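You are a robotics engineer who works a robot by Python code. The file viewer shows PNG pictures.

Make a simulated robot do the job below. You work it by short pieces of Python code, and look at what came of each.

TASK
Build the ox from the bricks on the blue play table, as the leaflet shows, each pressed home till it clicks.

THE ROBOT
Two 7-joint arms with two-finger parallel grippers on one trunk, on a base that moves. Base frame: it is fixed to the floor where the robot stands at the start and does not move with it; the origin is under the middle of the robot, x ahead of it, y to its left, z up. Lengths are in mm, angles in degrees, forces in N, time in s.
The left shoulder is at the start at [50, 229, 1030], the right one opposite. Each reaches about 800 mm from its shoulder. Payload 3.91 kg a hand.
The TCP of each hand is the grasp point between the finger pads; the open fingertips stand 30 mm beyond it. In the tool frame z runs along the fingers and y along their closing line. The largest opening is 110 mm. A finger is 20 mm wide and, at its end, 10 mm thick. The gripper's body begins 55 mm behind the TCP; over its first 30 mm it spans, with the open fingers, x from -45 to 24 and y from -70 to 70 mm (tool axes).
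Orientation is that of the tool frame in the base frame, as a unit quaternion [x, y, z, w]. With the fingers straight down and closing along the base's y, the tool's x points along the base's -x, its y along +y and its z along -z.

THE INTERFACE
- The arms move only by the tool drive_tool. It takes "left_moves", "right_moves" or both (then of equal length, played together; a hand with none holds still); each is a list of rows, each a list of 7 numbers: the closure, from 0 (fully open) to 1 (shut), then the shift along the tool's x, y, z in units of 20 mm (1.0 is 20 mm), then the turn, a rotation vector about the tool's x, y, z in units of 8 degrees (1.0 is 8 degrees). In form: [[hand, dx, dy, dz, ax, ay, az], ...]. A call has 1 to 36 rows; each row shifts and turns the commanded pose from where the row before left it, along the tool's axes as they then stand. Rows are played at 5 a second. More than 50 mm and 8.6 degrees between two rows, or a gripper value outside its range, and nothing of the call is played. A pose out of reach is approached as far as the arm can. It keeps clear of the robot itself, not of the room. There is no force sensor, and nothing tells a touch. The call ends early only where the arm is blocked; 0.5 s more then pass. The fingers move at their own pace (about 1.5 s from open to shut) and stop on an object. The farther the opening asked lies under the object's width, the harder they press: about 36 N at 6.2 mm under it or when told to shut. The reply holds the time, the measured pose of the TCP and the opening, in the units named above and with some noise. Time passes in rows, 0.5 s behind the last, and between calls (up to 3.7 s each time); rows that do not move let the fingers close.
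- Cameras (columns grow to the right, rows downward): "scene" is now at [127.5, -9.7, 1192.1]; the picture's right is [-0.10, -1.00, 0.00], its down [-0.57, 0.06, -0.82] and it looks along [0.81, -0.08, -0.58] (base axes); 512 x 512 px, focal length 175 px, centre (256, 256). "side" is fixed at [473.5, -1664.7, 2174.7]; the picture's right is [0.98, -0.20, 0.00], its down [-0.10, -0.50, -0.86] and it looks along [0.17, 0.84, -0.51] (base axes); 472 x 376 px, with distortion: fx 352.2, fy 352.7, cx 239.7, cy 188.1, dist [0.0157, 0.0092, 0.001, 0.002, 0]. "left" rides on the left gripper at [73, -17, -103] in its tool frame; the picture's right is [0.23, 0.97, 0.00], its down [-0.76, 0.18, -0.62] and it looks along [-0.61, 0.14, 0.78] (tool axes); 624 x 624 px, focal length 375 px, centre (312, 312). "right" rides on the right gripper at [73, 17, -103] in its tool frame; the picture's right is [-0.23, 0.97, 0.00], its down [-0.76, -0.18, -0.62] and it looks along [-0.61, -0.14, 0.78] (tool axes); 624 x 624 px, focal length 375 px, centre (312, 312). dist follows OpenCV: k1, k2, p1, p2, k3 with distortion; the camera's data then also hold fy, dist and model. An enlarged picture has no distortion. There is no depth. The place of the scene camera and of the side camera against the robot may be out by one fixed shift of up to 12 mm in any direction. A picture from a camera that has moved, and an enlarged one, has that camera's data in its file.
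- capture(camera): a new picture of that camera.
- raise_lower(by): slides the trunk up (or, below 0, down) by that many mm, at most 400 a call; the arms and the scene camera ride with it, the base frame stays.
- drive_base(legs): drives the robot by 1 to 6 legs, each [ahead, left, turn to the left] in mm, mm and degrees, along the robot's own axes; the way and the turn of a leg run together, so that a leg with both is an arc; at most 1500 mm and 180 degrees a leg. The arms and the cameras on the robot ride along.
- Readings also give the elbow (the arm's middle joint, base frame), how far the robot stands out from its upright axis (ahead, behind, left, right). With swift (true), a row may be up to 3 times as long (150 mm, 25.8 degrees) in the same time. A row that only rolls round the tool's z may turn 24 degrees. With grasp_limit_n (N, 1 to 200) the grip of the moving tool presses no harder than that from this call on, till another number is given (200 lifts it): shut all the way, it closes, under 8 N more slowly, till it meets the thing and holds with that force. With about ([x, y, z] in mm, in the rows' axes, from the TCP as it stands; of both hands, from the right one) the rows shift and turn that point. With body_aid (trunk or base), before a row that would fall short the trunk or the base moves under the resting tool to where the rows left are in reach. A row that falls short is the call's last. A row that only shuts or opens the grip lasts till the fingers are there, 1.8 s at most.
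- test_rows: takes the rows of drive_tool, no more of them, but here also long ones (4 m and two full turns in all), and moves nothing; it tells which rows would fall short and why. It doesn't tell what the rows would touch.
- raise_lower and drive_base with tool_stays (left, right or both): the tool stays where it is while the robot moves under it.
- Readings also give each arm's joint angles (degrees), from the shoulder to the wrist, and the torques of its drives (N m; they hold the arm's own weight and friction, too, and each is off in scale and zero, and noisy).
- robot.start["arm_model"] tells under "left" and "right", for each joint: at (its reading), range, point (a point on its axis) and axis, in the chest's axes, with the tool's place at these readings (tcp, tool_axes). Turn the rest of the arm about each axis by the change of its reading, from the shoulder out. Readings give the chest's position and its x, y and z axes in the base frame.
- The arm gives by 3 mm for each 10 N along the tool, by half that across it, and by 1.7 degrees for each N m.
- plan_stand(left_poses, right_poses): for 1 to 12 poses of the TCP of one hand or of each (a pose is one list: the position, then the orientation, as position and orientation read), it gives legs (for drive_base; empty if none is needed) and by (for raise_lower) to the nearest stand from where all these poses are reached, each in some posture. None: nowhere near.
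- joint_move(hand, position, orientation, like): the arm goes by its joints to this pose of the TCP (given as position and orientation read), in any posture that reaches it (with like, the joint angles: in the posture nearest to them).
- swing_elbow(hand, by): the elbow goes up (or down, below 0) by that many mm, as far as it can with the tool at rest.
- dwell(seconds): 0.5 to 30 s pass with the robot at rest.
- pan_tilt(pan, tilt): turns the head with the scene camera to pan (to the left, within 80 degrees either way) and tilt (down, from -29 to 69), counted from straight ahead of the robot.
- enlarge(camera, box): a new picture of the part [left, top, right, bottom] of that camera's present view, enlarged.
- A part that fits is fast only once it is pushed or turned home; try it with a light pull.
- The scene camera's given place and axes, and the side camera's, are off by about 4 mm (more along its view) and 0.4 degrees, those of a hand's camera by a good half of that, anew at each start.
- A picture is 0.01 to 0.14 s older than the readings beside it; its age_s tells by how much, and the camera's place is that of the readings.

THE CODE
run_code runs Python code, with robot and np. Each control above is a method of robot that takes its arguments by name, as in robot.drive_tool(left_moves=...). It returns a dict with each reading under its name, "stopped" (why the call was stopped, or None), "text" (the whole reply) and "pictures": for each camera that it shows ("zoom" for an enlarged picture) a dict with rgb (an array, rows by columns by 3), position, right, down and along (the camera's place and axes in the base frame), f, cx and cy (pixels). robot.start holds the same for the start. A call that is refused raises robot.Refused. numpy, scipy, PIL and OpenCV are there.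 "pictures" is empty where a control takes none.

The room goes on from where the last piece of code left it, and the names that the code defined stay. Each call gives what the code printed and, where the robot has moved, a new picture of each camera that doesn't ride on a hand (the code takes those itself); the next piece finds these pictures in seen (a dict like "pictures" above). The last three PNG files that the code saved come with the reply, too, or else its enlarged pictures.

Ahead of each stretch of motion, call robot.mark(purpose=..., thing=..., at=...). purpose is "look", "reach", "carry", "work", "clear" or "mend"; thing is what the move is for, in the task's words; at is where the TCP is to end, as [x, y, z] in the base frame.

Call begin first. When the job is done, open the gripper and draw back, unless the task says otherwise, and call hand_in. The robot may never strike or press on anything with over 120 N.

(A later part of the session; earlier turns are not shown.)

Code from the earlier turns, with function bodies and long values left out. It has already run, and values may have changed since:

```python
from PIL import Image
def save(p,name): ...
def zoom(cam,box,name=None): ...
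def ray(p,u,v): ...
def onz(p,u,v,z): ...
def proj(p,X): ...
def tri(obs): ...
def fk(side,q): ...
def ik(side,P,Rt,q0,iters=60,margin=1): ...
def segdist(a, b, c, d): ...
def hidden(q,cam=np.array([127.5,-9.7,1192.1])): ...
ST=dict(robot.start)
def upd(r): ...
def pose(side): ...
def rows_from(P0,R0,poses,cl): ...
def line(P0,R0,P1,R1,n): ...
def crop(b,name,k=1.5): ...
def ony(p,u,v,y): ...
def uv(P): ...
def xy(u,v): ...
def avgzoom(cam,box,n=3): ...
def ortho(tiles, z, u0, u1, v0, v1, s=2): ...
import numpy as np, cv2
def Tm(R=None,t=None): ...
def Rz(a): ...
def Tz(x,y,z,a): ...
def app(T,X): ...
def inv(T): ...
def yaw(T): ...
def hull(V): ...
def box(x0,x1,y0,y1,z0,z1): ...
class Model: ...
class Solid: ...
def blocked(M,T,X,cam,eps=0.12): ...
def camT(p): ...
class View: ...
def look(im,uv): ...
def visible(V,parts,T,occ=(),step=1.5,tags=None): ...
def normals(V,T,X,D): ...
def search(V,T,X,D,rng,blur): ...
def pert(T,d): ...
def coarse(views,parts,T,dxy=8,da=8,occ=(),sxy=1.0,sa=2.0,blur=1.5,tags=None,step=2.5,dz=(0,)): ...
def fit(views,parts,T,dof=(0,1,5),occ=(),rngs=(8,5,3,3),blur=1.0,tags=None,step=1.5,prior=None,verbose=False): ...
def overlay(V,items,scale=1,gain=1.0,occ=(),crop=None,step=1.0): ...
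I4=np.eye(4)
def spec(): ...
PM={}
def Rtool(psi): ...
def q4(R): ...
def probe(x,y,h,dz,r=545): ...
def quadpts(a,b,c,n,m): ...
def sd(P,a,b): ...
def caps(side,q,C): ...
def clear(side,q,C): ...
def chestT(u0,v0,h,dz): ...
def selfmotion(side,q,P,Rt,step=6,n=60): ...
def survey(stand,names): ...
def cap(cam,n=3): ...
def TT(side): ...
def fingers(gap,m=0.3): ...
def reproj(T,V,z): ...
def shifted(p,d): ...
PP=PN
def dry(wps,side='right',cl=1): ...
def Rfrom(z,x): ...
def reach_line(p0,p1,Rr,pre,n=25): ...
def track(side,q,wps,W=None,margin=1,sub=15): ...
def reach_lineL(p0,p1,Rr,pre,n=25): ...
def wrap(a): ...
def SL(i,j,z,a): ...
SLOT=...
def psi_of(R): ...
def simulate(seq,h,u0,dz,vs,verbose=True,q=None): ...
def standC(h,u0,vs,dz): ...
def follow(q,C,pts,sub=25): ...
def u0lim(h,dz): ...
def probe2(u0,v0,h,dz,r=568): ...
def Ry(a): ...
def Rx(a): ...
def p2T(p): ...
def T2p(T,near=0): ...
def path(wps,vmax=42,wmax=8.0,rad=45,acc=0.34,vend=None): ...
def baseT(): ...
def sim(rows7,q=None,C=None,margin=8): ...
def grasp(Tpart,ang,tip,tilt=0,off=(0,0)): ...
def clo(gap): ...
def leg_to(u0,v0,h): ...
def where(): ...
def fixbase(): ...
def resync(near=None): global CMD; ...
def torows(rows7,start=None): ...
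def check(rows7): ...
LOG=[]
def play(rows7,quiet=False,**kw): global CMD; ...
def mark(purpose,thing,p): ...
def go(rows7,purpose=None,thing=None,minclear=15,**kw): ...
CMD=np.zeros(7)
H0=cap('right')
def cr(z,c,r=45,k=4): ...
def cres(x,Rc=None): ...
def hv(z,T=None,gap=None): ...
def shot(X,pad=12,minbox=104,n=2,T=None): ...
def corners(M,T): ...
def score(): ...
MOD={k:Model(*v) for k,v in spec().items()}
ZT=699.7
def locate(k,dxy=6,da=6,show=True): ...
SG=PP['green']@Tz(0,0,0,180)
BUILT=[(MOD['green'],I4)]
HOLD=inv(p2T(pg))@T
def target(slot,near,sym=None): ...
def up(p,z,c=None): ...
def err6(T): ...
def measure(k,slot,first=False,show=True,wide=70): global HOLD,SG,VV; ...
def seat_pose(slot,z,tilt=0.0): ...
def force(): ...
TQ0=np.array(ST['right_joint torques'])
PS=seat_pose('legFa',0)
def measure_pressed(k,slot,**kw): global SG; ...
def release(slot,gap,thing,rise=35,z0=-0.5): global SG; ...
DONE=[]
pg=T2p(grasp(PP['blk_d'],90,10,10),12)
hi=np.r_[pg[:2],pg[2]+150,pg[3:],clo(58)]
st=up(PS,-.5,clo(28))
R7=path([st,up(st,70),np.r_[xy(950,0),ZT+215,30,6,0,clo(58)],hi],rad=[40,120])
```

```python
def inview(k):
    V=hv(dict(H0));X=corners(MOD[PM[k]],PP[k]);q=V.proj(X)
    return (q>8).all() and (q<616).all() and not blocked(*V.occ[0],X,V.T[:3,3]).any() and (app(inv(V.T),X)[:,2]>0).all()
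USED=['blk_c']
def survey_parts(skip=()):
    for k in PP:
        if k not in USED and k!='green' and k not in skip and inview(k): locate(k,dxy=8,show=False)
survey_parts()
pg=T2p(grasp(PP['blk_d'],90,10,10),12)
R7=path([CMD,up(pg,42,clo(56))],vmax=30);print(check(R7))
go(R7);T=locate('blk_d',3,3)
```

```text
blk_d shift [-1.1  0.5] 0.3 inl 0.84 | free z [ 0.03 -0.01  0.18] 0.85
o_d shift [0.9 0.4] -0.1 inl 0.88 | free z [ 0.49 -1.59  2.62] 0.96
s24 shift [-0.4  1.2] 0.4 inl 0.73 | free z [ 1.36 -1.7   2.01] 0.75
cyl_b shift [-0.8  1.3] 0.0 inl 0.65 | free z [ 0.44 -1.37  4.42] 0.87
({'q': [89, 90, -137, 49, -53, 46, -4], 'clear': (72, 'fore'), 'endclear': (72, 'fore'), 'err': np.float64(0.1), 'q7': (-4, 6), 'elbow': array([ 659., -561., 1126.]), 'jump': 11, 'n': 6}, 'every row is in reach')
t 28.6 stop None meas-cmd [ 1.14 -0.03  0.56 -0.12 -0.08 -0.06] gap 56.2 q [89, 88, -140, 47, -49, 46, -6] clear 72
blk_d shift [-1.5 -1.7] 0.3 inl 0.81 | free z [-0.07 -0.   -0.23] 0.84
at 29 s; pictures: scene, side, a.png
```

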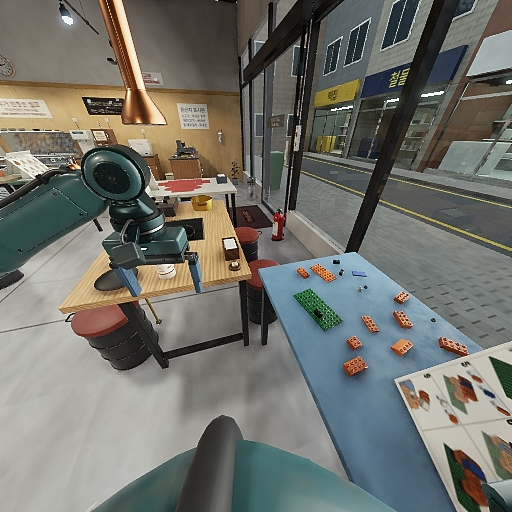

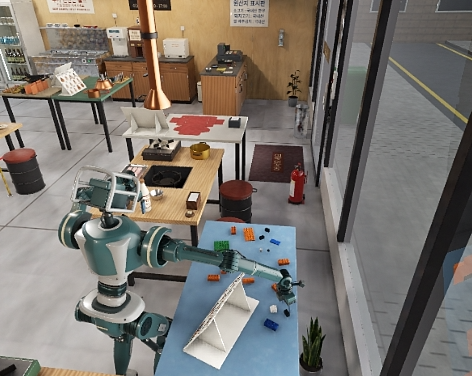

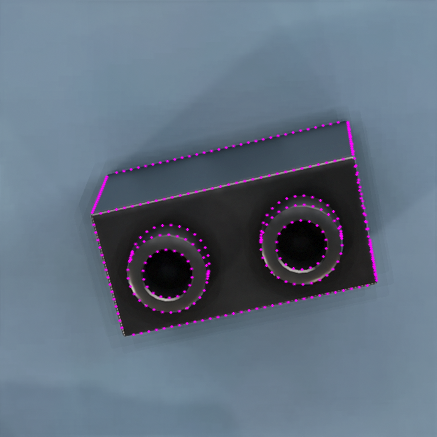

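```python
def pick(k,ang,tip,thing,tilt=0,off=(0,0),limit=None,**kw):
    global HOLD
    pg=T2p(grasp(PP[k],ang,tip,tilt,off),CMD[3])
    R7=path([CMD,np.r_[pg+[0,0,min(18,(CMD[2]-pg[2])*.5),0,0,0],CMD[6]],np.r_[pg,CMD[6]]],vmax=20,rad=12)
    go(np.vstack([R7,np.r_[pg,1]]),'reach',thing,**kw);HOLD=inv(p2T(pg))@PP[k];USED.append(k)
pick('blk_d',90,9.5,'black brick (leg)',10)
pt,SYM=target('legFb',0);print(pt,SYM)
R7=path([CMD,up(CMD,150),np.r_[xy(950,0),ZT+205,pt[3:],1],up(pt,50,1),up(pt,11,1)],rad=[70,120,35]);print(check(R7))
go(R7,'carry','black brick (leg)')
E=measure('blk_d','legFb',True)
```

```text
t 30.7 stop None meas-cmd [-0.73 -0.94 -0.04 -0.    0.03 -0.12] gap 30.5 q [66, 81, -134, 39, -25, 41, -18] clear 45
[ 7.16234723e+02 -3.27086488e+01  7.46144233e+02 -7.09191986e+00
  1.00000000e+01 -2.71007789e-15] 0
({'q': [77, 39, -108, 64, -99, 64, 100], 'clear': (41, 'body'), 'endclear': (163, 'up'), 'err': np.float64(0.1), 'q7': (-14, 100), 'elbow': array([ 654., -294., 1083.]), 'jump': 20, 'n': 20}, 'every row is in reach')
t 35.3 stop None meas-cmd [-2.23  2.71 -3.54  0.29 -0.13  0.13] gap 30.5 q [69, 39, -94, 63, -108, 69, 98] clear 146
hold d [1.46 0.16 0.28] [0.36 0.11 0.  ] 0.79 | build d [ 1.84 -2.92  2.45] z 703.15 tilt [-0.03 -0.03] yaw -97.15 0.92 3208
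part rel. to seat (xyz, rxyz): [-2.54 -0.66  8.53  0.33  0.07  0.06]
at 35 s; pictures: scene, side, a.png
```

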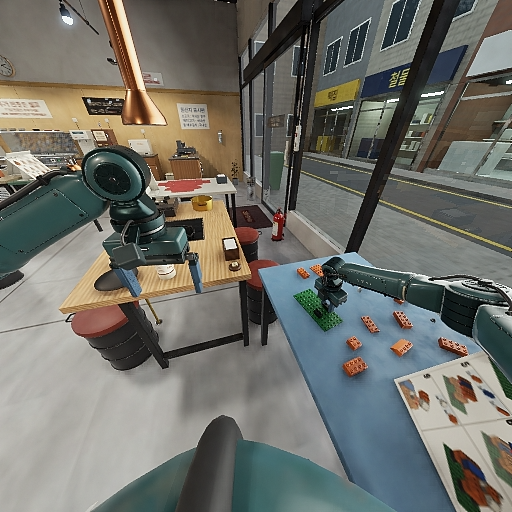

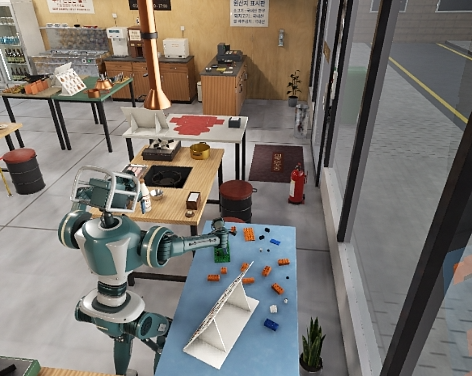

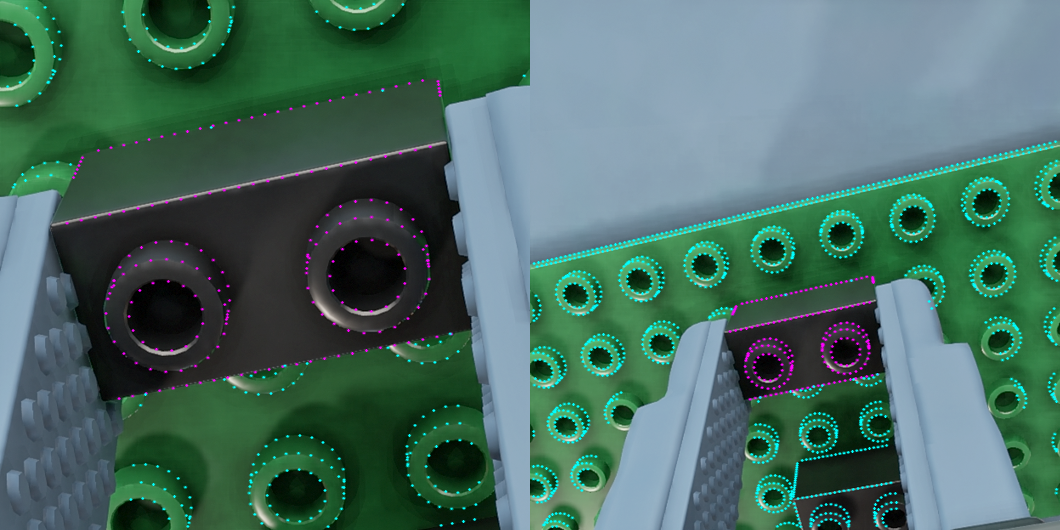

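```python
def align(k,slot,z=6.0,tol=0.7,n=2,show=True):
    for i in range(n):
        p=seat_pose(slot,z);go(np.array([CMD+(p-CMD)*.65,p]));E=measure(k,slot,show=show)
        M=MOD[PM[k]];rr=0 if PM[k] in('cyl','eye') else np.hypot(M.a,M.b)-8
        if np.hypot(*E[:2])+abs(np.radians(E[5]))*rr*.5<tol: break
    return E
E=align('blk_d','legFb',n=1)
```

```text
t 36.0 stop None meas-cmd [-1.08  0.8  -1.31  0.35 -0.24  0.12] gap 30.5 q [69, 40, -94, 64, -108, 69, 98] clear 143
hold d [-0.01  0.    0.02] [ 0.01  0.08 -0.02] 0.79 | build d [-0.7   0.75 -1.07] z 702.08 tilt [-0.02 -0.02] yaw -97.28 0.91 3197
part rel. to seat (xyz, rxyz): [0.6  0.85 7.04 0.35 0.17 0.11]
at 36 s; pictures: scene, side, a.png
```

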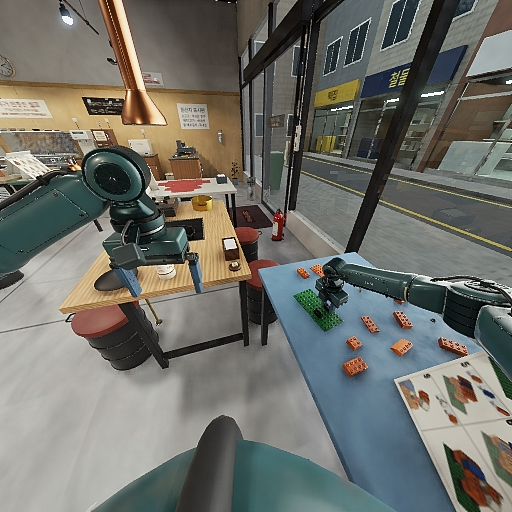

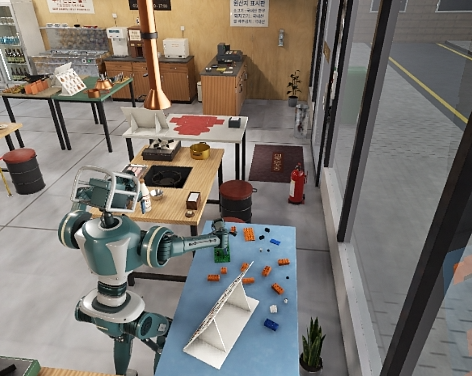

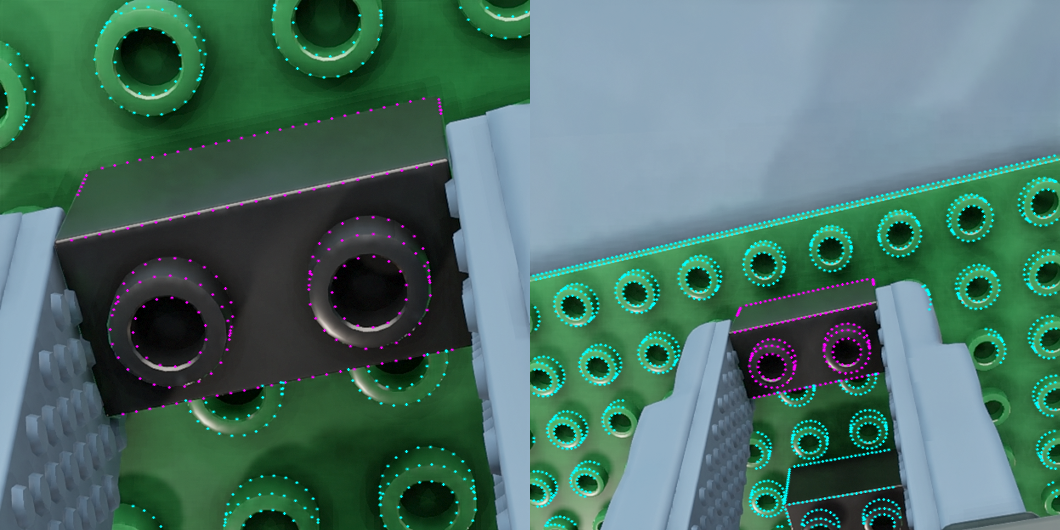

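```python
def press(k,slot,thing,depth,gain=0.85,show=True):
    global PS,TQ0
    TQ0=np.array(ST['right_joint torques']);P1=seat_pose(slot,0);PS=P1.copy();PS[[0,1,3]]=CMD[[0,1,3]]+gain*(P1-CMD)[[0,1,3]]
    h=CMD[2]-PS[2];zs=[max(h-.8,5.2),4.4,3,1.5]+list(np.linspace(0,-depth,int(np.ceil(depth/2.2))+1))
    go(np.array([up(PS,z) for z in zs]),'work',thing);print('F',force())
    return measure_pressed(k,slot,show=show)
E=press('blk_d','legFb','black brick (leg)',6)
```

```text
t 37.8 stop None meas-cmd [-0.13  0.29  7.83  0.41 -0.02  0.48] gap 30.5 q [69, 40, -93, 63, -108, 68, 98] clear 142
F [-0.9 -1.5 11.1]
hold d [ 0.01 -0.01 -0.02] [ 0.    0.06 -0.03] 0.78 | build d [-0.11 -0.21  0.63] z 692.71 tilt [0.08 0.24] yaw -97.27 0.93 3147
part rel. to seat (xyz, rxyz): [ 0.91  0.19  3.27  0.42  0.5  -0.02]
at 38 s; pictures: scene, side, a.png
```

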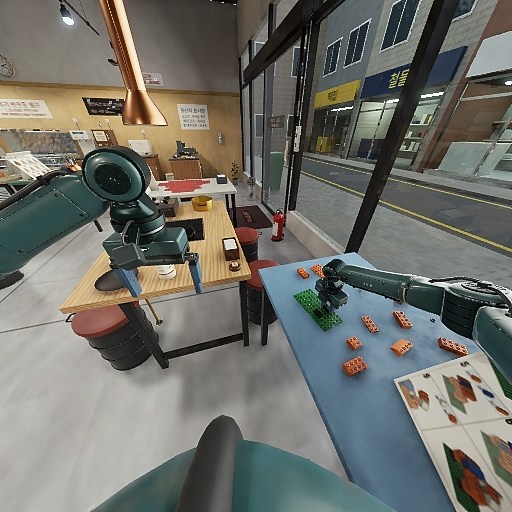

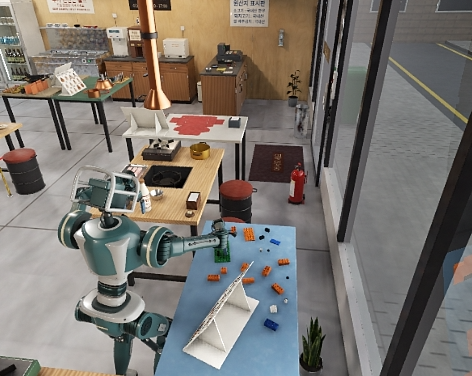

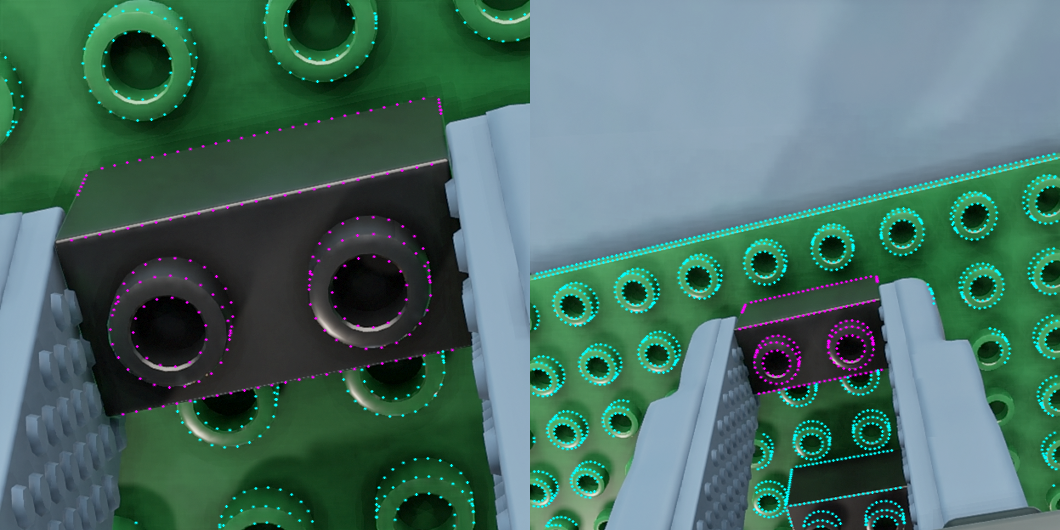

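```python
def slide(k,slot,E,z=2.6,gain=1.0,show=False):
    global PS
    PS=PS.copy();d=(SG@SLOT[slot][1]@Tz(0,0,0,SYM))[:3,:3]@np.r_[E[:2],0];a=up(PS,z+.6);PS[:2]-=gain*d[:2]
    if PM[k] not in('cyl','eye'): PS[3]-=gain*E[5]*.8
    go(np.array([a,up(PS,z+.3),up(PS,z)]));SG[2,3]=ZT+1;return measure_pressed(k,slot,show=show)
E=slide('blk_d','legFb',E)
Image.fromarray(np.zeros((8,8,3),np.uint8)).save('a.png')
```

```text
t 38.5 stop None meas-cmd [ 1.64 -3.24 -0.87  0.21 -0.11 -0.08] gap 30.5 q [69, 40, -93, 63, -108, 69, 98] clear 143
hold d [ 0.   -0.01 -0.02] [-0.01  0.01 -0.  ] 0.79 | build d [-0.39  1.06 -2.06] z 701.39 tilt [-0.04 -0.04] yaw -97.14 0.92 3176
part rel. to seat (xyz, rxyz): [ 2.01  0.46  3.34  0.33  0.21 -0.13]
at 39 s; pictures: scene, side, a.png
```

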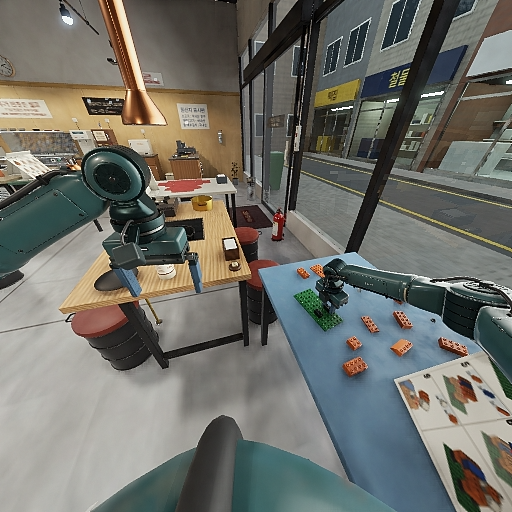

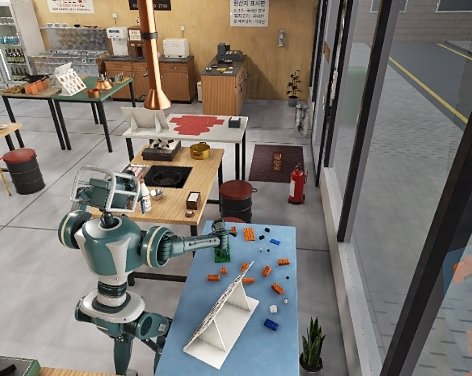

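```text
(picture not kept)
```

```python
for i in range(3):
    r=upd(robot.dwell(seconds=0.5));fixbase();print(r['time'],(T2p(TT('right'),CMD[3])-CMD[:6]).round(2),r['right_joint angles'],r['right_joint torques'],r['chest position'])
    E=measure('blk_d','legFb',show=False)
for c,m,s in LOG[-4:]: print(s['time'],c[:3].round(1),s['right_joint angles'],s['right_joint torques'],s['chest position'],s['chest axes'][2])
Image.fromarray(np.zeros((8,8,3),np.uint8)).save('a.png')
```

```text
39.0 [ 1.54 -3.04 -0.87  0.32 -0.11  0.02] [68.8, 39.7, -93.4, 63.4, -108.1, 68.6, 97.9] [10.45, 2.15, 4.76, 0.39, -0.35, 0.12, -0.01] [153.7, -359.0, 1145.7]
hold d [0.   0.   0.01] [-0.    0.01  0.  ] 0.79 | build d [-0.06 -0.14 -0.02] z 701.37 tilt [-0.04 -0.05] yaw -97.09 0.92 3144
part rel. to seat (xyz, rxyz): [ 1.87  0.47  3.35  0.32  0.22 -0.18]
39.5 [ 1.54 -3.04 -0.87  0.32 -0.11  0.02] [68.8, 39.7, -93.4, 63.4, -108.1, 68.6, 97.9] [10.51, 2.36, 4.5, 0.67, -0.28, 0.19, 0.03] [153.7, -359.0, 1145.7]
hold d [ 0.    0.   -0.01] [-0.   -0.01  0.  ] 0.8 | build d [ 0.06 -0.1  -0.  ] z 701.37 tilt [-0.04 -0.04] yaw -97.1 0.92 3151
part rel. to seat (xyz, rxyz): [ 1.78  0.4   3.35  0.32  0.22 -0.17]
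40.0 [ 1.54 -2.94 -0.87  0.32 -0.11  0.02] [68.8, 39.7, -93.4, 63.4, -108.1, 68.6, 97.9] [10.38, 2.53, 4.9, 0.59, -0.33, 0.21, -0.02] [153.7, -359.0, 1145.7]
hold d [-0.01  0.    0.01] [0.   0.01 0.  ] 0.8 | build d [ 0.01 -0.03 -0.  ] z 701.37 tilt [-0.04 -0.04] yaw -97.1 0.92 3150
part rel. to seat (xyz, rxyz): [ 1.75  0.39  3.35  0.32  0.23 -0.17]
35.3 [716.2 -32.7 757.1] [69.4, 39.3, -93.5, 63.3, -107.8, 69.2, 98.1] [10.16, 2.13, 4.89, 0.32, -0.23, 0.15, -0.06] [153.5, -358.8, 1145.6] [0.0, 0.0, 1.0]
36.0 [716.6 -35.3 754.6] [69.2, 39.9, -93.5, 63.8, -107.9, 68.9, 98.0] [10.4, 2.62, 5.1, 0.1, -0.13, 0.06, -0.1] [153.5, -358.9, 1145.5] [0.0, 0.0, 1.0]
37.8 [715.9 -34.7 741.6] [68.6, 39.5, -93.4, 63.1, -108.2, 68.2, 98.0] [5.61, 2.25, 2.44, 0.15, -0.18, -0.6, 0.01] [152.6, -360.8, 1145.1] [-0.0016, -0.001, 1.0]
38.5 [715.9 -33.8 750.2] [68.8, 39.7, -93.4, 63.4, -108.0, 68.6, 97.9] [10.6, 2.4, 4.68, 0.29, -0.32, 0.2, -0.04] [153.6, -359.1, 1145.6] [-0.0001, 0.0, 1.0]
at 40 s; pictures: scene, side, a.png
```

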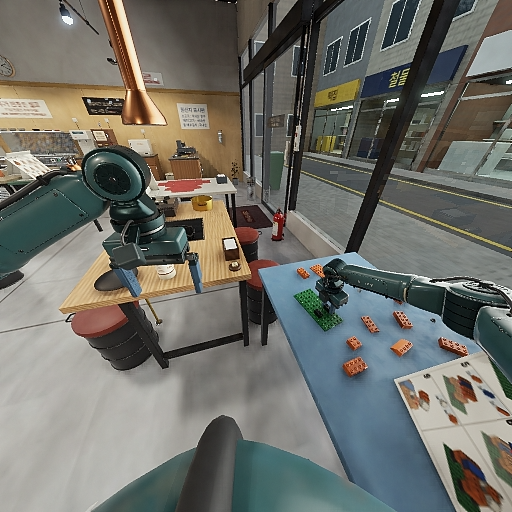

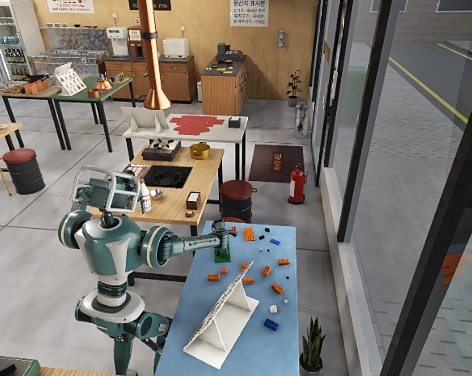

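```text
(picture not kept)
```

```python
def tiny(): Image.fromarray(np.zeros((8,8,3),np.uint8)).save('a.png')
def slide(k,slot,E,z=1.8,gain=1.0,show=False):
    global PS
    PS=PS.copy();d=(SG@SLOT[slot][1]@Tz(0,0,0,SYM))[:3,:3]@np.r_[E[:2],0];PS[:2]-=gain*d[:2]
    if PM[k] not in('cyl','eye'): PS[3]-=gain*E[5]*.8
    p=up(PS,z);go(np.array([CMD+(p-CMD)*t for t in(.4,.75,1)]));return measure_pressed(k,slot,show=show)
E=slide('blk_d','legFb',E);tiny()
```

```text
t 40.8 stop None meas-cmd [ 0.81 -1.23 -0.37  0.18  0.    0.03] gap 30.5 q [69, 39, -93, 63, -108, 69, 98] clear 144
hold d [0.   0.01 0.02] [ 0.   -0.03  0.02] 0.79 | build d [ 0.17 -0.07  0.18] z 701.29 tilt [-0.03 -0.03] yaw -97.01 0.92 3155
part rel. to seat (xyz, rxyz): [-0.02 -0.24  2.6   0.34  0.21 -0.11]
at 41 s; pictures: scene, side, a.png
```

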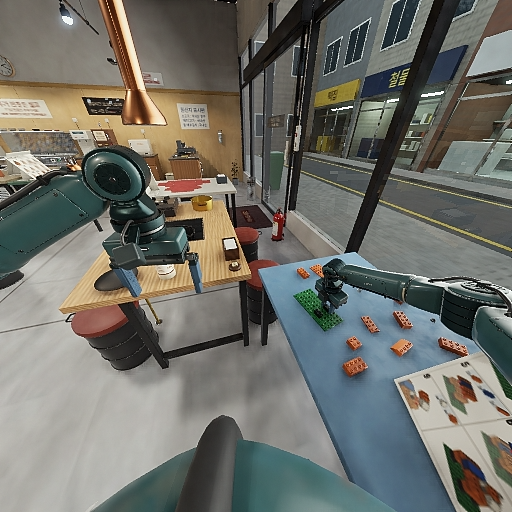

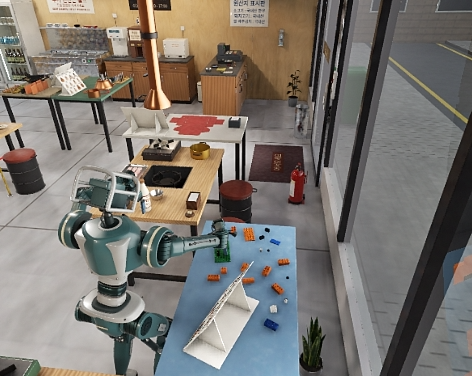

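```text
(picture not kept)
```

```python
def push(k,slot,depth,show=False,step=2.0):
    z0=CMD[2]-PS[2];n=max(2,int(np.ceil(abs(z0+depth)/step)))
    go(np.array([up(PS,z) for z in np.linspace(z0,-depth,n+1)[1:]]));print('F',force())
    return measure_pressed(k,slot,show=show)
E=push('blk_d','legFb',7.5,True)
```

```text
t 42.1 stop None meas-cmd [ 0.81 -0.53  4.93  0.18  0.    0.03] gap 30.5 q [68, 38, -93, 62, -108, 68, 97] clear 147
F [-2.  -6.6 13.7]
hold d [-0.01  0.   -0.01] [-0.03  0.02 -0.02] 0.74 | build d [-0.02 -0.04 -0.31] z 695.48 tilt [ 0.03 -0.06] yaw -96.98 0.92 3121
part rel. to seat (xyz, rxyz): [-0.05 -0.25 -0.84  0.37  0.21 -0.16]
at 42 s; pictures: scene, side, a.png
```

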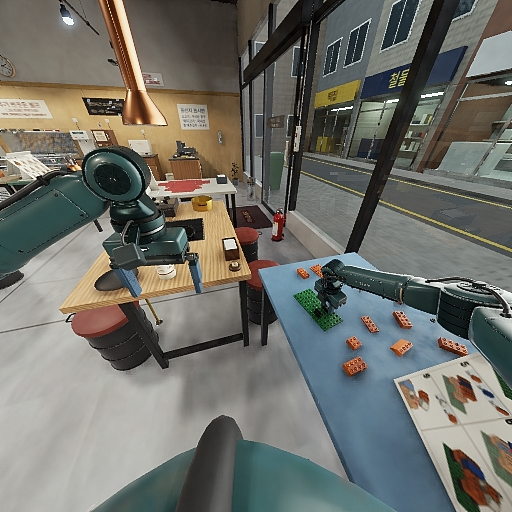

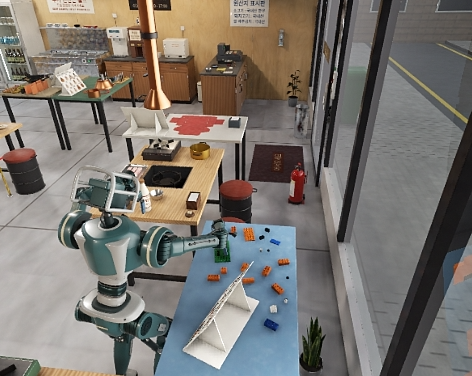

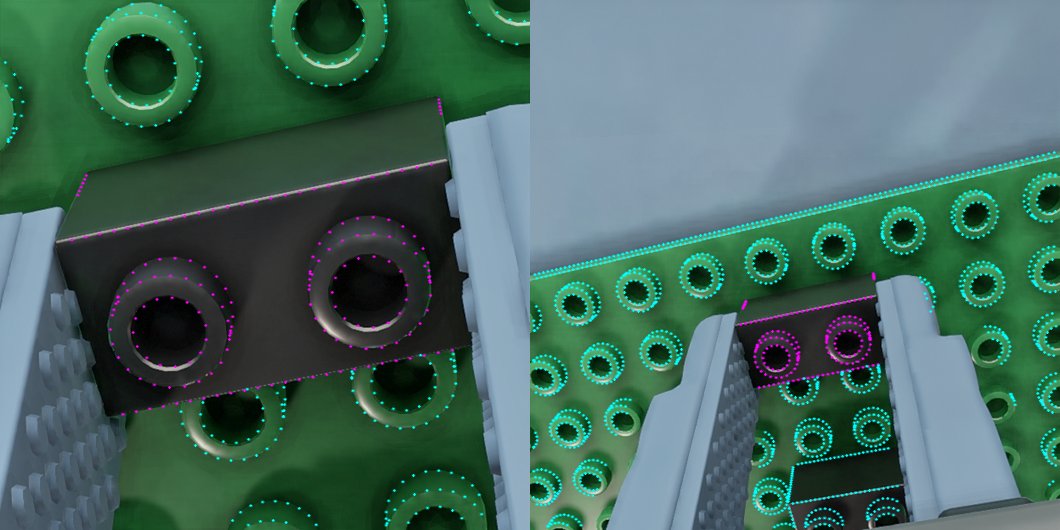

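```python
def simjob(C,q,k,ang,tip,tilt,slot,psiP,start=None,hover=45):
    Tg=grasp(PP[k],ang,tip,tilt);H=inv(Tg)@PP[k];p0,R0,_,_=fk('right',q);st=T2p(C@Tm(R0,p0),start if start is not None else 60)
    out=[]
    for a in (0,180):
        pg=T2p(grasp(PP[k],ang+a,tip,tilt),st[3])
        if abs(pg[3]-st[3])<=90 or tilt: break
    Tg=p2T(pg);H=inv(Tg)@PP[k]
    pts=[T2p(SG@SLOT[slot][1]@Tz(0,0,0,a)@inv(H),psiP) for a in((0,) if PM[k] in('s24','s22') else(0,180))];pt=min(pts,key=lambda p:abs(p[3]-psiP))
    s1=sim(path([np.r_[st,0],up(pg,70,0),up(pg,0,0)]),q,C);zc=max(pg[2],pt[2])+hover
    s2=sim(path([up(pg,0,0),np.r_[pg[:2],zc,pg[3:],0],up(pt,hover,0),up(pt,-8,0),up(pt,40,0)]),s1['q'],C)
    print(f'{k:6} psi {pg[3]:.0f}->{pt[3]:.0f}',s1['q'].round().astype(int).tolist(),s1['err'],s1['clear'],s1['q7'],'|',s2['q'].round().astype(int).tolist(),s2['err'],s2['clear'],s2['q7'])
    return s2['q'],pt[3]
for v0 in (24,-10):
    C=chestT(290,v0,89,115);q=np.array(ST['right_joint angles']);ps=CMD[3]+9;print(v0)
    for k,ang,tip,tilt,slot,psiP in[('blk_a',90,9.5,8,'legRb',-7),('blk_b',0,9,0,'legRa',83),('o_e',90,9,0,'hipR',83),('o_a',90,9,0,'hipF',83),('p48',0,1.5,0,'belly',83),('s24',0,8,0,'rump',83),('o_b',90,9,0,'mid',83),('tile',90,1.2,0,'tile',83)]:
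        q,ps=simjob(C,q,k,ang,tip,tilt,slot,psiP,ps)
```

```text
24
blk_a  psi 46->-7 [59, 62, -88, 40, -79, 55, 0] 0.1 (290, 'up') (0, 95) | [59, 86, -99, 128, -125, 66, 130] 0.1 (223, 'up') (2, 132)
blk_b  psi 19->83 [60, 76, -95, 64, -80, 56, 37] 0.0 (217, 'up') (37, 125) | [60, 84, -100, 130, -120, 63, 41] 0.0 (219, 'up') (38, 42)
o_e    psi 171->83 [65, 67, -98, 89, -101, 60, -75] 0.1 (230, 'up') (-75, 37) | [64, 89, -99, 129, -115, 64, 34] 0.2 (221, 'up') (-74, 35)
o_a    psi 89->83 [64, 87, -132, 45, -30, 47, -84] 0.1 (191, 'fore') (-84, 31) | [70, 105, -116, 134, -117, 56, 23] 15.4 (176, 'fore') (-81, 31)
p48    psi 85->83 [71, 72, -108, 76, -87, 53, -10] 0.0 (188, 'up') (-10, 21) | [76, 99, -113, 135, -116, 63, 29] 4.6 (194, 'up') (-9, 34)
s24    psi 84->83 [73, 130, -136, 105, -94, 30, -41] 0.0 (40, 'body') (-44, 27) | [56, 91, -87, 132, -111, 67, 33] 1.8 (43, 'body') (-46, 34)
o_b    psi 141->83 [66, 111, -127, 84, -64, 34, -115] 0.1 (128, 'body') (-115, 28) | [54, 102, -92, 135, -110, 60, 26] 12.5 (126, 'body') (-114, 32)
tile   psi 47->83 [52, 68, -88, 34, -68, 60, -16] 0.1 (209, 'up') (-16, 24) | [61, 98, -93, 136, -110, 66, 30] 3.9 (204, 'up') (-14, 33)
-10
blk_a  psi 46->-7 [61, 49, -84, 18, -79, 59, -10] 0.2 (288, 'up') (-10, 95) | [61, 81, -97, 122, -121, 68, 127] 0.2 (210, 'up') (-6, 129)
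blk_b  psi 19->83 [60, 69, -93, 55, -80, 59, 35] 0.1 (204, 'up') (35, 123) | [63, 80, -99, 124, -116, 64, 38] 0.0 (207, 'up') (36, 40)
o_e    psi 171->83 [67, 62, -98, 81, -98, 61, -78] 0.1 (218, 'up') (-78, 35) | [66, 84, -98, 124, -111, 65, 32] 0.2 (209, 'up') (-78, 33)
o_a    psi 89->83 [58, 83, -123, 41, -34, 50, -81] 0.1 (178, 'up') (-81, 29) | [69, 101, -111, 136, -120, 59, 30] 0.0 (164, 'fore') (-78, 33)
p48    psi 85->83 [69, 66, -104, 68, -85, 56, -13] 0.0 (176, 'up') (-13, 28) | [74, 93, -108, 132, -114, 64, 31] 0.0 (186, 'up') (-12, 33)
s24    psi 84->83 [71, 126, -133, 106, -96, 31, -34] 0.0 (40, 'body') (-37, 29) | [68, 86, -95, 126, -108, 69, 31] 0.0 (43, 'body') (-38, 32)
o_b    psi 141->83 [72, 109, -127, 83, -71, 38, -108] 0.1 (114, 'fore') (-108, 27) | [63, 98, -96, 135, -113, 64, 30] 0.1 (115, 'fore') (-107, 32)
tile   psi 47->83 [56, 55, -90, 11, -65, 66, -26] 0.4 (185, 'up') (-26, 28) | [71, 93, -99, 132, -109, 69, 30] 0.2 (184, 'up') (-20, 32)
at 42 s; pictures: none, as the robot has not moved
```

```python
def pull(k,slot,z=1.2):
    zs=E[2];go(np.array([up(PS,zs+t) for t in((CMD[2]-PS[2]-zs)*.5,0,z)]),quiet=True);SG[2,3]=ZT+2.5
    E2=measure_pressed(k,slot,show=False);print('after pull, change',(E2-E)[:3].round(2),'F',force());return E2
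def release(slot,gap,thing,then=None,z0=None):
    """open, and draw straight back to 'then' (a list of way points)"""
    global SG
    z0=E[2] if z0 is None else z0;st=up(PS,z0,clo(gap));rows=[up(PS,z0,1),st]
    mark('clear',thing,up(PS,40) if then is None else then[-1])
    if then is not None: rows+=list(path([st]+then,rad=40))
    play(np.array(rows),quiet=then is None)
    m,Ts=SLOT[slot];BUILT.append((MOD[m],Ts));DONE.append(slot);SG[2,3]=ZT+1.5;SG=Tz(*SG[:3,3],yaw(SG))
def move_base(u0,v0,h,thing,at,purpose='reach'):
    global CMD
    B0=baseT();mark(purpose,thing,at);r=upd(robot.drive_base(legs=[leg_to(u0,v0,h)]));fixbase()
    c=CMD.copy();pred=T2p(baseT()@inv(B0)@p2T(c),c[3]);m=T2p(TT('right'),c[3]);print(r['stopped'],r['time'],where(),'pred-meas',(pred-m).round(2),'chest z',r['chest position'][2])
    CMD=np.r_[(pred[:4]+m[:4])/2,c[4:]]
pull('blk_d','legFb')
release('legFb',44,'black brick (leg)',[up(PS,85,clo(52))])
move_base(290,-5,89,'black brick (leg)',PP['blk_a'][:3,3]+[0,0,38]);tiny()
```

```text
hold d [ 0.07 -0.09 -0.05] [ 0.1   0.19 -0.09] 0.75 | build d [ 0.01  0.01 -0.14] z 703.31 tilt [ 0.03 -0.06] yaw -96.99 0.92 3116
part rel. to seat (xyz, rxyz): [-0.13 -0.2  -0.76  0.47  0.4  -0.23]
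after pull, change [-0.08  0.05  0.09] F [ 0.2  0.9 -1.6]
t 45.2 stop None meas-cmd [-0.99 -0.33 -0.57  0.3  -0.13  0.13] gap 52.7 q [76, 45, -91, 73, -107, 78, 100] clear 144
None 47.5 (array([290.1,  -2. ]), 88.5) pred-meas [ 0.83  4.17  2.07 -0.42  0.01 -0.18] chest z 1145.7
at 47 s; pictures: scene, side, a.png
```

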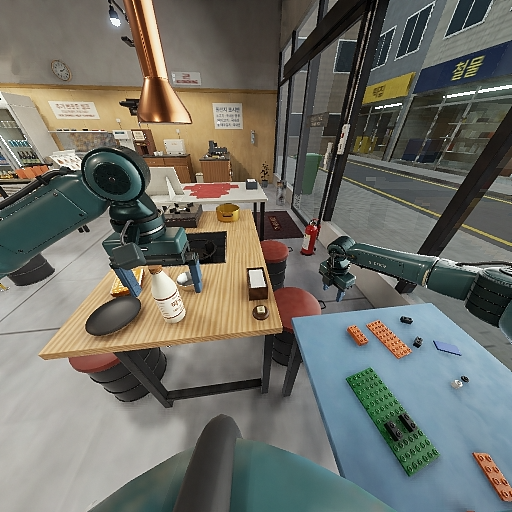

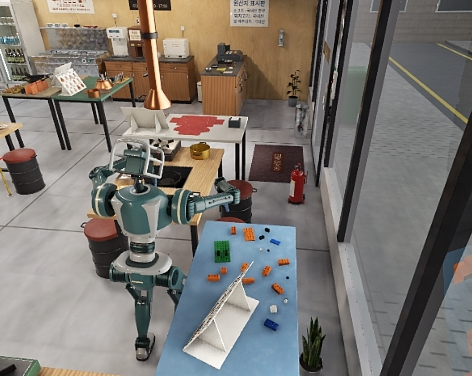

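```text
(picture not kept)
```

```python
def approach(k,ang,tip,gap,thing,near,tilt=0,off=(0,0),h=42,via=(),rad=45,dxy=6,**kw):
    pg=T2p(grasp(PP[k],ang,tip,tilt,off),near);hov=up(pg,h,clo(gap))
    R7=path([CMD]+[np.r_[v[:3],(v[3:6] if len(v)>3 else (CMD[3:6]+hov[3:6])/2),hov[6]] for v in via]+[up(hov,22),hov],rad=rad,vend=.22)
    go(R7,'reach',thing,**kw);return locate(k,dxy,5)
T=approach('blk_a',90,9.5,54,'black brick (leg)',46,tilt=12)
```

```text
t 50.1 stop None meas-cmd [-0.62 -1.34 -0.84  0.1  -0.08  0.2 ] gap 53.6 q [63, 64, -84, 45, -86, 56, 5] clear 278
blk_a shift [-0.5 -2.8] 0.5 inl 0.71 | free z [0.17 0.1  0.98] 0.77
at 50 s; pictures: scene, side, a.png
```

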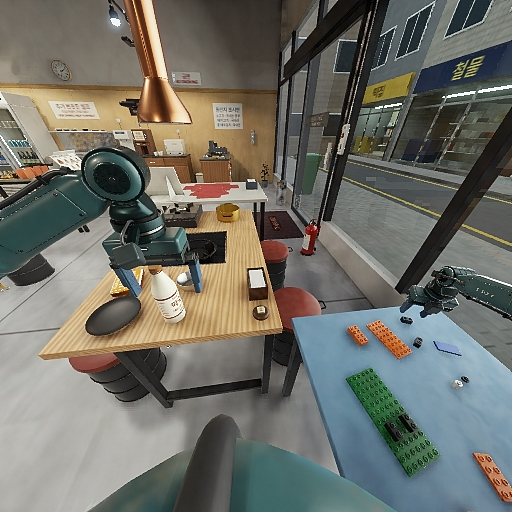

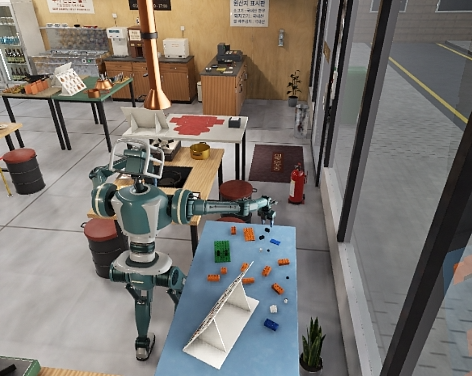

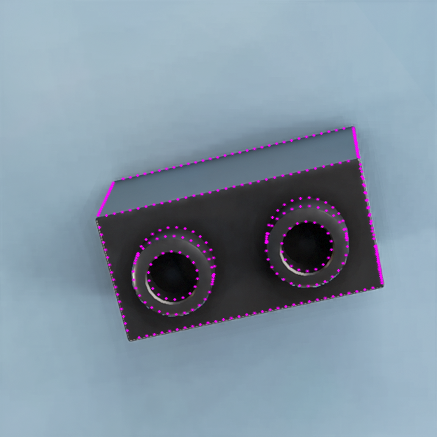

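```python
BIAS={'blk':0.995}
def along(T,V,s,h=12):
    T=T.copy();c=app(T,[0,0,h]);T[:3,3]+=(V.T[:3,3]-c)*(1-s);return T
def locate(k,dxy=6,da=6,show=True):
    M=MOD[PM[k]];pa=[(M,I4)];T0=PP[k].copy();T0[2,3]=ZT;rd=PM[k] in('cyl','eye');stp=.8 if M.nx*M.ny<5 else 1.2
    V=shot(corners(M,T0),pad=18);s=V.f/1500
    T=coarse([V],pa,T0,dxy=dxy,da=0 if rd else da,blur=2*max(s,.6))
    T,info=fit([V],pa,T,dof=(0,1,2) if rd else(0,1,2,5),rngs=(10,6,4,3,3),step=stp,prior=[9,9,2] if rd else[9,9,2,9])
    if show: Image.fromarray(overlay(V,[(pa,T)],gain=1.4,scale=.55)).save('a.png')
    T=along(T,V,BIAS.get(PM[k],1),M.h*.6)
    print(k,'shift',(T-PP[k])[:2,3].round(1),round(wrap(yaw(T)-yaw(PP[k])),1),'z',T[2,3].round(2),'inl',info['inl'])
    PP[k]=T;return T
def measure(k,slot,first=False,show=True,wide=70):
    global HOLD,HOLDR,SG,VV
    M=MOD[PM[k]];pa=[(M,I4)];TL_=p2T(CMD);Th=TL_@(HOLD if first else HOLDR);Ts=SG@SLOT[slot][1]
    Va=shot(corners(M,Th),pad=10);c=Ts[:3,3]
    Vb=shot(np.array([c+[x*wide,y*wide,0] for x in(-.7,.7) for y in(-.7,.7)]),pad=5);Vc=hv(cap('right',2));VV=(Va,Vb,Vc)
    oc=[(Mm,SG@Tp) for Mm,Tp in BUILT] if first else [];small=M.nx*M.ny<5;rd=PM[k] in('cyl','eye')
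    Th=coarse([Va],pa,Th,dxy=2.5 if first else .5,da=0,sxy=.25,blur=1.5,occ=oc,step=1,dz=(-1.5,-.75,0,.75,1.5) if first else(-1,-.5,0,.5))
    Th,ih=fit([Va],pa,Th,dof=(0,1,2,3,4) if rd else range(6),rngs=(8,5,3,3),step=.7 if small else 1.2,occ=oc,prior=[1,1,1,.3,.3] if rd else[1,1,1,1,1,1])
    Tr=Th;Th=along(Th,Va,BIAS.get(PM[k],1),M.h*.6)
    big=Solid([box(-M.a-.5,M.a+.5,-M.b-.5,M.b+.5,-.5,M.h+(4.5 if M.studs else .5))]);oh=[(big,Th)];S=SG
    if first: S=coarse([Vb,Vc],BUILT,S,dxy=6,da=1,sa=1,sxy=.75,occ=oh,blur=1.5,dz=(-2,0,2))
    S,i2=fit([Vb,Vc],BUILT,S,dof=range(6),rngs=(6,4,3,2.5) if first else(4,3,2.5),occ=oh,step=1.8,prior=[3,3,3,1,1,1])
    H2=inv(TL_)@Th;txt=f"hold d {(H2-HOLD)[:3,3].round(2)} {err6(inv(HOLD)@H2)[3:].round(1)} {ih['inl']} | build z {S[2,3]:.1f} tilt {np.degrees(S[:2,2]).round(1)} {i2['inl']}"
    HOLD=H2;HOLDR=inv(TL_)@Tr;SG=S;E=err6(inv(SG@SLOT[slot][1]@Tz(0,0,0,SYM))@Th);print('  REL',' '.join(f'{x:.2f}' for x in E),'|',txt)
    if show: Image.fromarray(np.hstack([overlay(V,[(pa,Tr),(BUILT,SG)],gain=1.4,scale=.7,step=1.3) for V in(Va,Vb)])).save('a.png')
    return E
def measure_pressed(k,slot,**kw):
    global SG
    M=MOD[PM[k]];big=Solid([box(-M.a-.5,M.a+.5,-M.b-.5,M.b+.5,-.5,M.h+4.5)]);V=hv(cap('right',2))
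    S=SG.copy();lag=p2T(CMD)@HOLD;S[2,3]=(lag[2,3]-SLOT[slot][1][2,3])
    SG=coarse([V],BUILT,S,dxy=2,da=0,sxy=.5,dz=np.arange(-6,2.1,.75),occ=[(big,lag)],blur=1.2)
    return measure(k,slot,**kw)
def carry(k,slot,near,thing,lift=45,z=8.5,via=(),dxy=(0,0),over=35,rad=30,**kw):
    global SYM
    pt,SYM=target(slot,near);pt[:2]+=(SG[:3,:3]@np.r_[dxy,0])[:2];zc=max(CMD[2]+lift,pt[2]+z+over) if not via else CMD[2]+lift
    R7=path([CMD,up(CMD,zc-CMD[2])]+[np.r_[v[:3],(v[3:6] if len(v)>3 else (CMD[3:6]+pt[3:6])/2),1] for v in via]+[up(pt,z+over,1),up(pt,z,1)],rad=rad,vmax=38,vend=.2)
    go(R7,'carry',thing,**kw);return measure(k,slot,True)
def touch(k,slot,thing,z=2.0):
    """correct on the way down to a light touch; slide if it rests on the stud tops"""
    global PS,TQ0,E
    TQ0=np.array(ST['right_joint torques']);PS=seat_pose(slot,0);h=CMD[2]-PS[2]
    a=up(PS,max(h-1.5,5.8));zs=list(np.linspace(a[2]-PS[2],z,max(3,int((a[2]-PS[2]-z)/3)+2))[1:])
    go(np.array([CMD+(a-CMD)*.6,a]+[up(PS,x) for x in zs]),'work',thing,quiet=True);E=measure_pressed(k,slot,show=False)
    for i in range(3):
        if E[2]<3.3 and np.hypot(*E[:2])<.6: break
        if np.hypot(*E[:2])<.3 and abs(E[5])<.4 and E[2]<3.9: break
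        E=slide(k,slot,E,z=min(z,CMD[2]-PS[2]-.2))
    return E
locate('blk_a',2,2,show=False)
pick('blk_a',90,9.5,'black brick (leg)',12)
E=carry('blk_a','legRb',-7,'black brick (leg)')
```

```text
blk_a shift [0.4 0.2] -0.0 z 701.46 inl 0.78
t 52.4 stop None meas-cmd [ 0.83  0.05 -0.9  -0.05 -0.18  0.21] gap 30.4 q [58, 58, -83, 36, -82, 53, -1] clear 288
t 55.5 stop None meas-cmd [-1.04  0.26 -1.24  0.06 -0.16  0.14] gap 30.4 q [53, 77, -94, 120, -130, 69, 133] clear 218
  REL -0.69 -2.98 8.53 -0.29 0.15 -0.08 | hold d [-1.56  0.35 -1.43] [-0.3  0.1  0. ] 0.78 | build z 702.3 tilt [0. 0.] 0.92
at 55 s; pictures: scene, side, a.png
```

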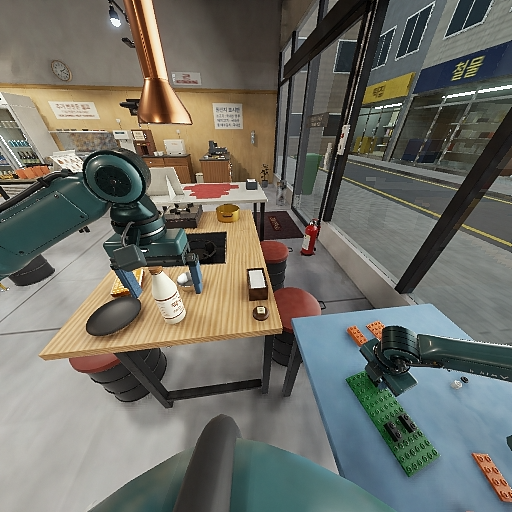

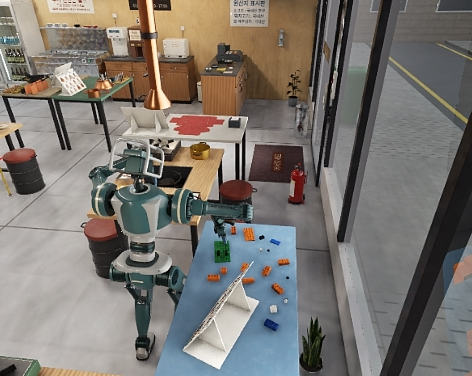

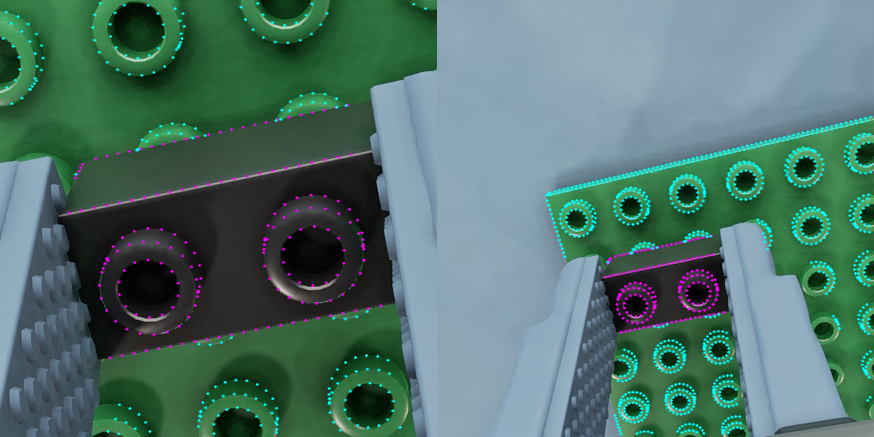

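```python
def home(k,slot,depth,show=False):
    global E
    assert E[2]<3.9 and np.hypot(*E[:2])<.7,'not on the studs'
    E=push(k,slot,depth,show);return E
E=touch('blk_a','legRb','black brick (leg)');E=home('blk_a','legRb',7);tiny()
```

```text
REL 0.11 0.29 4.17 -0.25 0.15 -0.11 | hold d [ 0.09  0.04 -0.18] [-0.  -0.1  0. ] 0.82 | build z 700.4 tilt [0.1 0.1] 0.93
t 57.4 stop None meas-cmd [-0.14 -0.43  0.69  0.02 -0.16  0.13] gap 30.4 q [52, 77, -94, 120, -131, 68, 133] clear 217
  REL 0.13 0.31 3.75 -0.33 0.08 -0.08 | hold d [ 0.02  0.02 -0.06] [-0.  -0.1  0. ] 0.81 | build z 700.7 tilt [0.  0.1] 0.93
t 58.1 stop None meas-cmd [ 0.56  0.3  -0.11 -0.08 -0.07  0.49] gap 30.4 q [52, 77, -94, 120, -131, 68, 133] clear 217
  REL 0.18 0.34 3.58 -0.33 0.25 -0.03 | hold d [ 0.02  0.   -0.03] [-0. -0. -0.] 0.82 | build z 700.9 tilt [0.1 0.3] 0.93
t 58.8 stop None meas-cmd [ 1.28 -0.02 -0.01  0.03 -0.06  0.36] gap 30.4 q [52, 77, -94, 120, -131, 68, 133] clear 217
  REL 0.19 0.34 3.47 -0.40 0.14 -0.03 | hold d [-0.01  0.    0.01] [-0. -0. -0.] 0.82 | build z 700.6 tilt [-0.   0.2] 0.92
t 60.1 stop None meas-cmd [ 1.48 -0.72  6.39 -0.08  0.06  0.26] gap 30.4 q [52, 76, -94, 119, -131, 68, 133] clear 217
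F [-2.  -7.  23.5]
  REL 0.13 0.34 1.21 -0.19 0.07 -0.04 | hold d [0.01 0.02 0.01] [ 0. -0.  0.] 0.82 | build z 694.5 tilt [0.2 0.1] 0.93
at 60 s; pictures: scene, side, a.png
```

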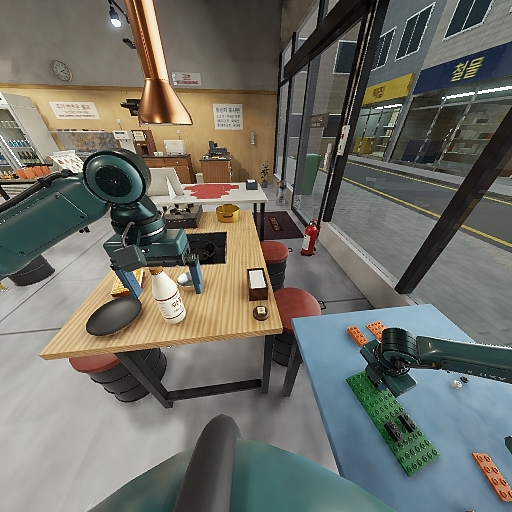

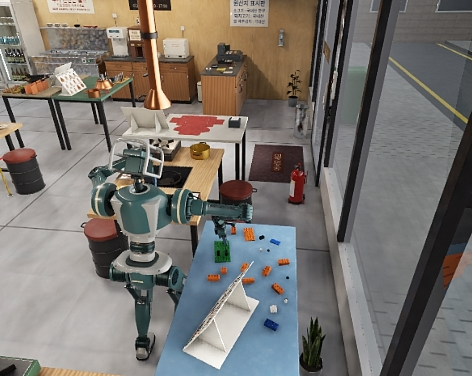

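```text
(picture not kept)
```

```python
c0=LOG[-5][0];print(PS[:2]-c0[:2]);PS[:2]=c0[:2]
E=push('blk_a','legRb',10,True)
```

```text
[-0.88709677  0.53662431]
t 60.6 stop None meas-cmd [ 0.59 -0.08  9.29 -0.08  0.06  0.26] gap 30.4 q [52, 76, -94, 119, -131, 68, 133] clear 217
F [-2.2 -7.7 27.3]
  REL 0.15 0.35 1.23 -0.20 0.04 -0.05 | hold d [ 0.01  0.01 -0.03] [-0. -0. -0.] 0.81 | build z 691.5 tilt [0.2 0.1] 0.93
at 61 s; pictures: scene, side, a.png
```

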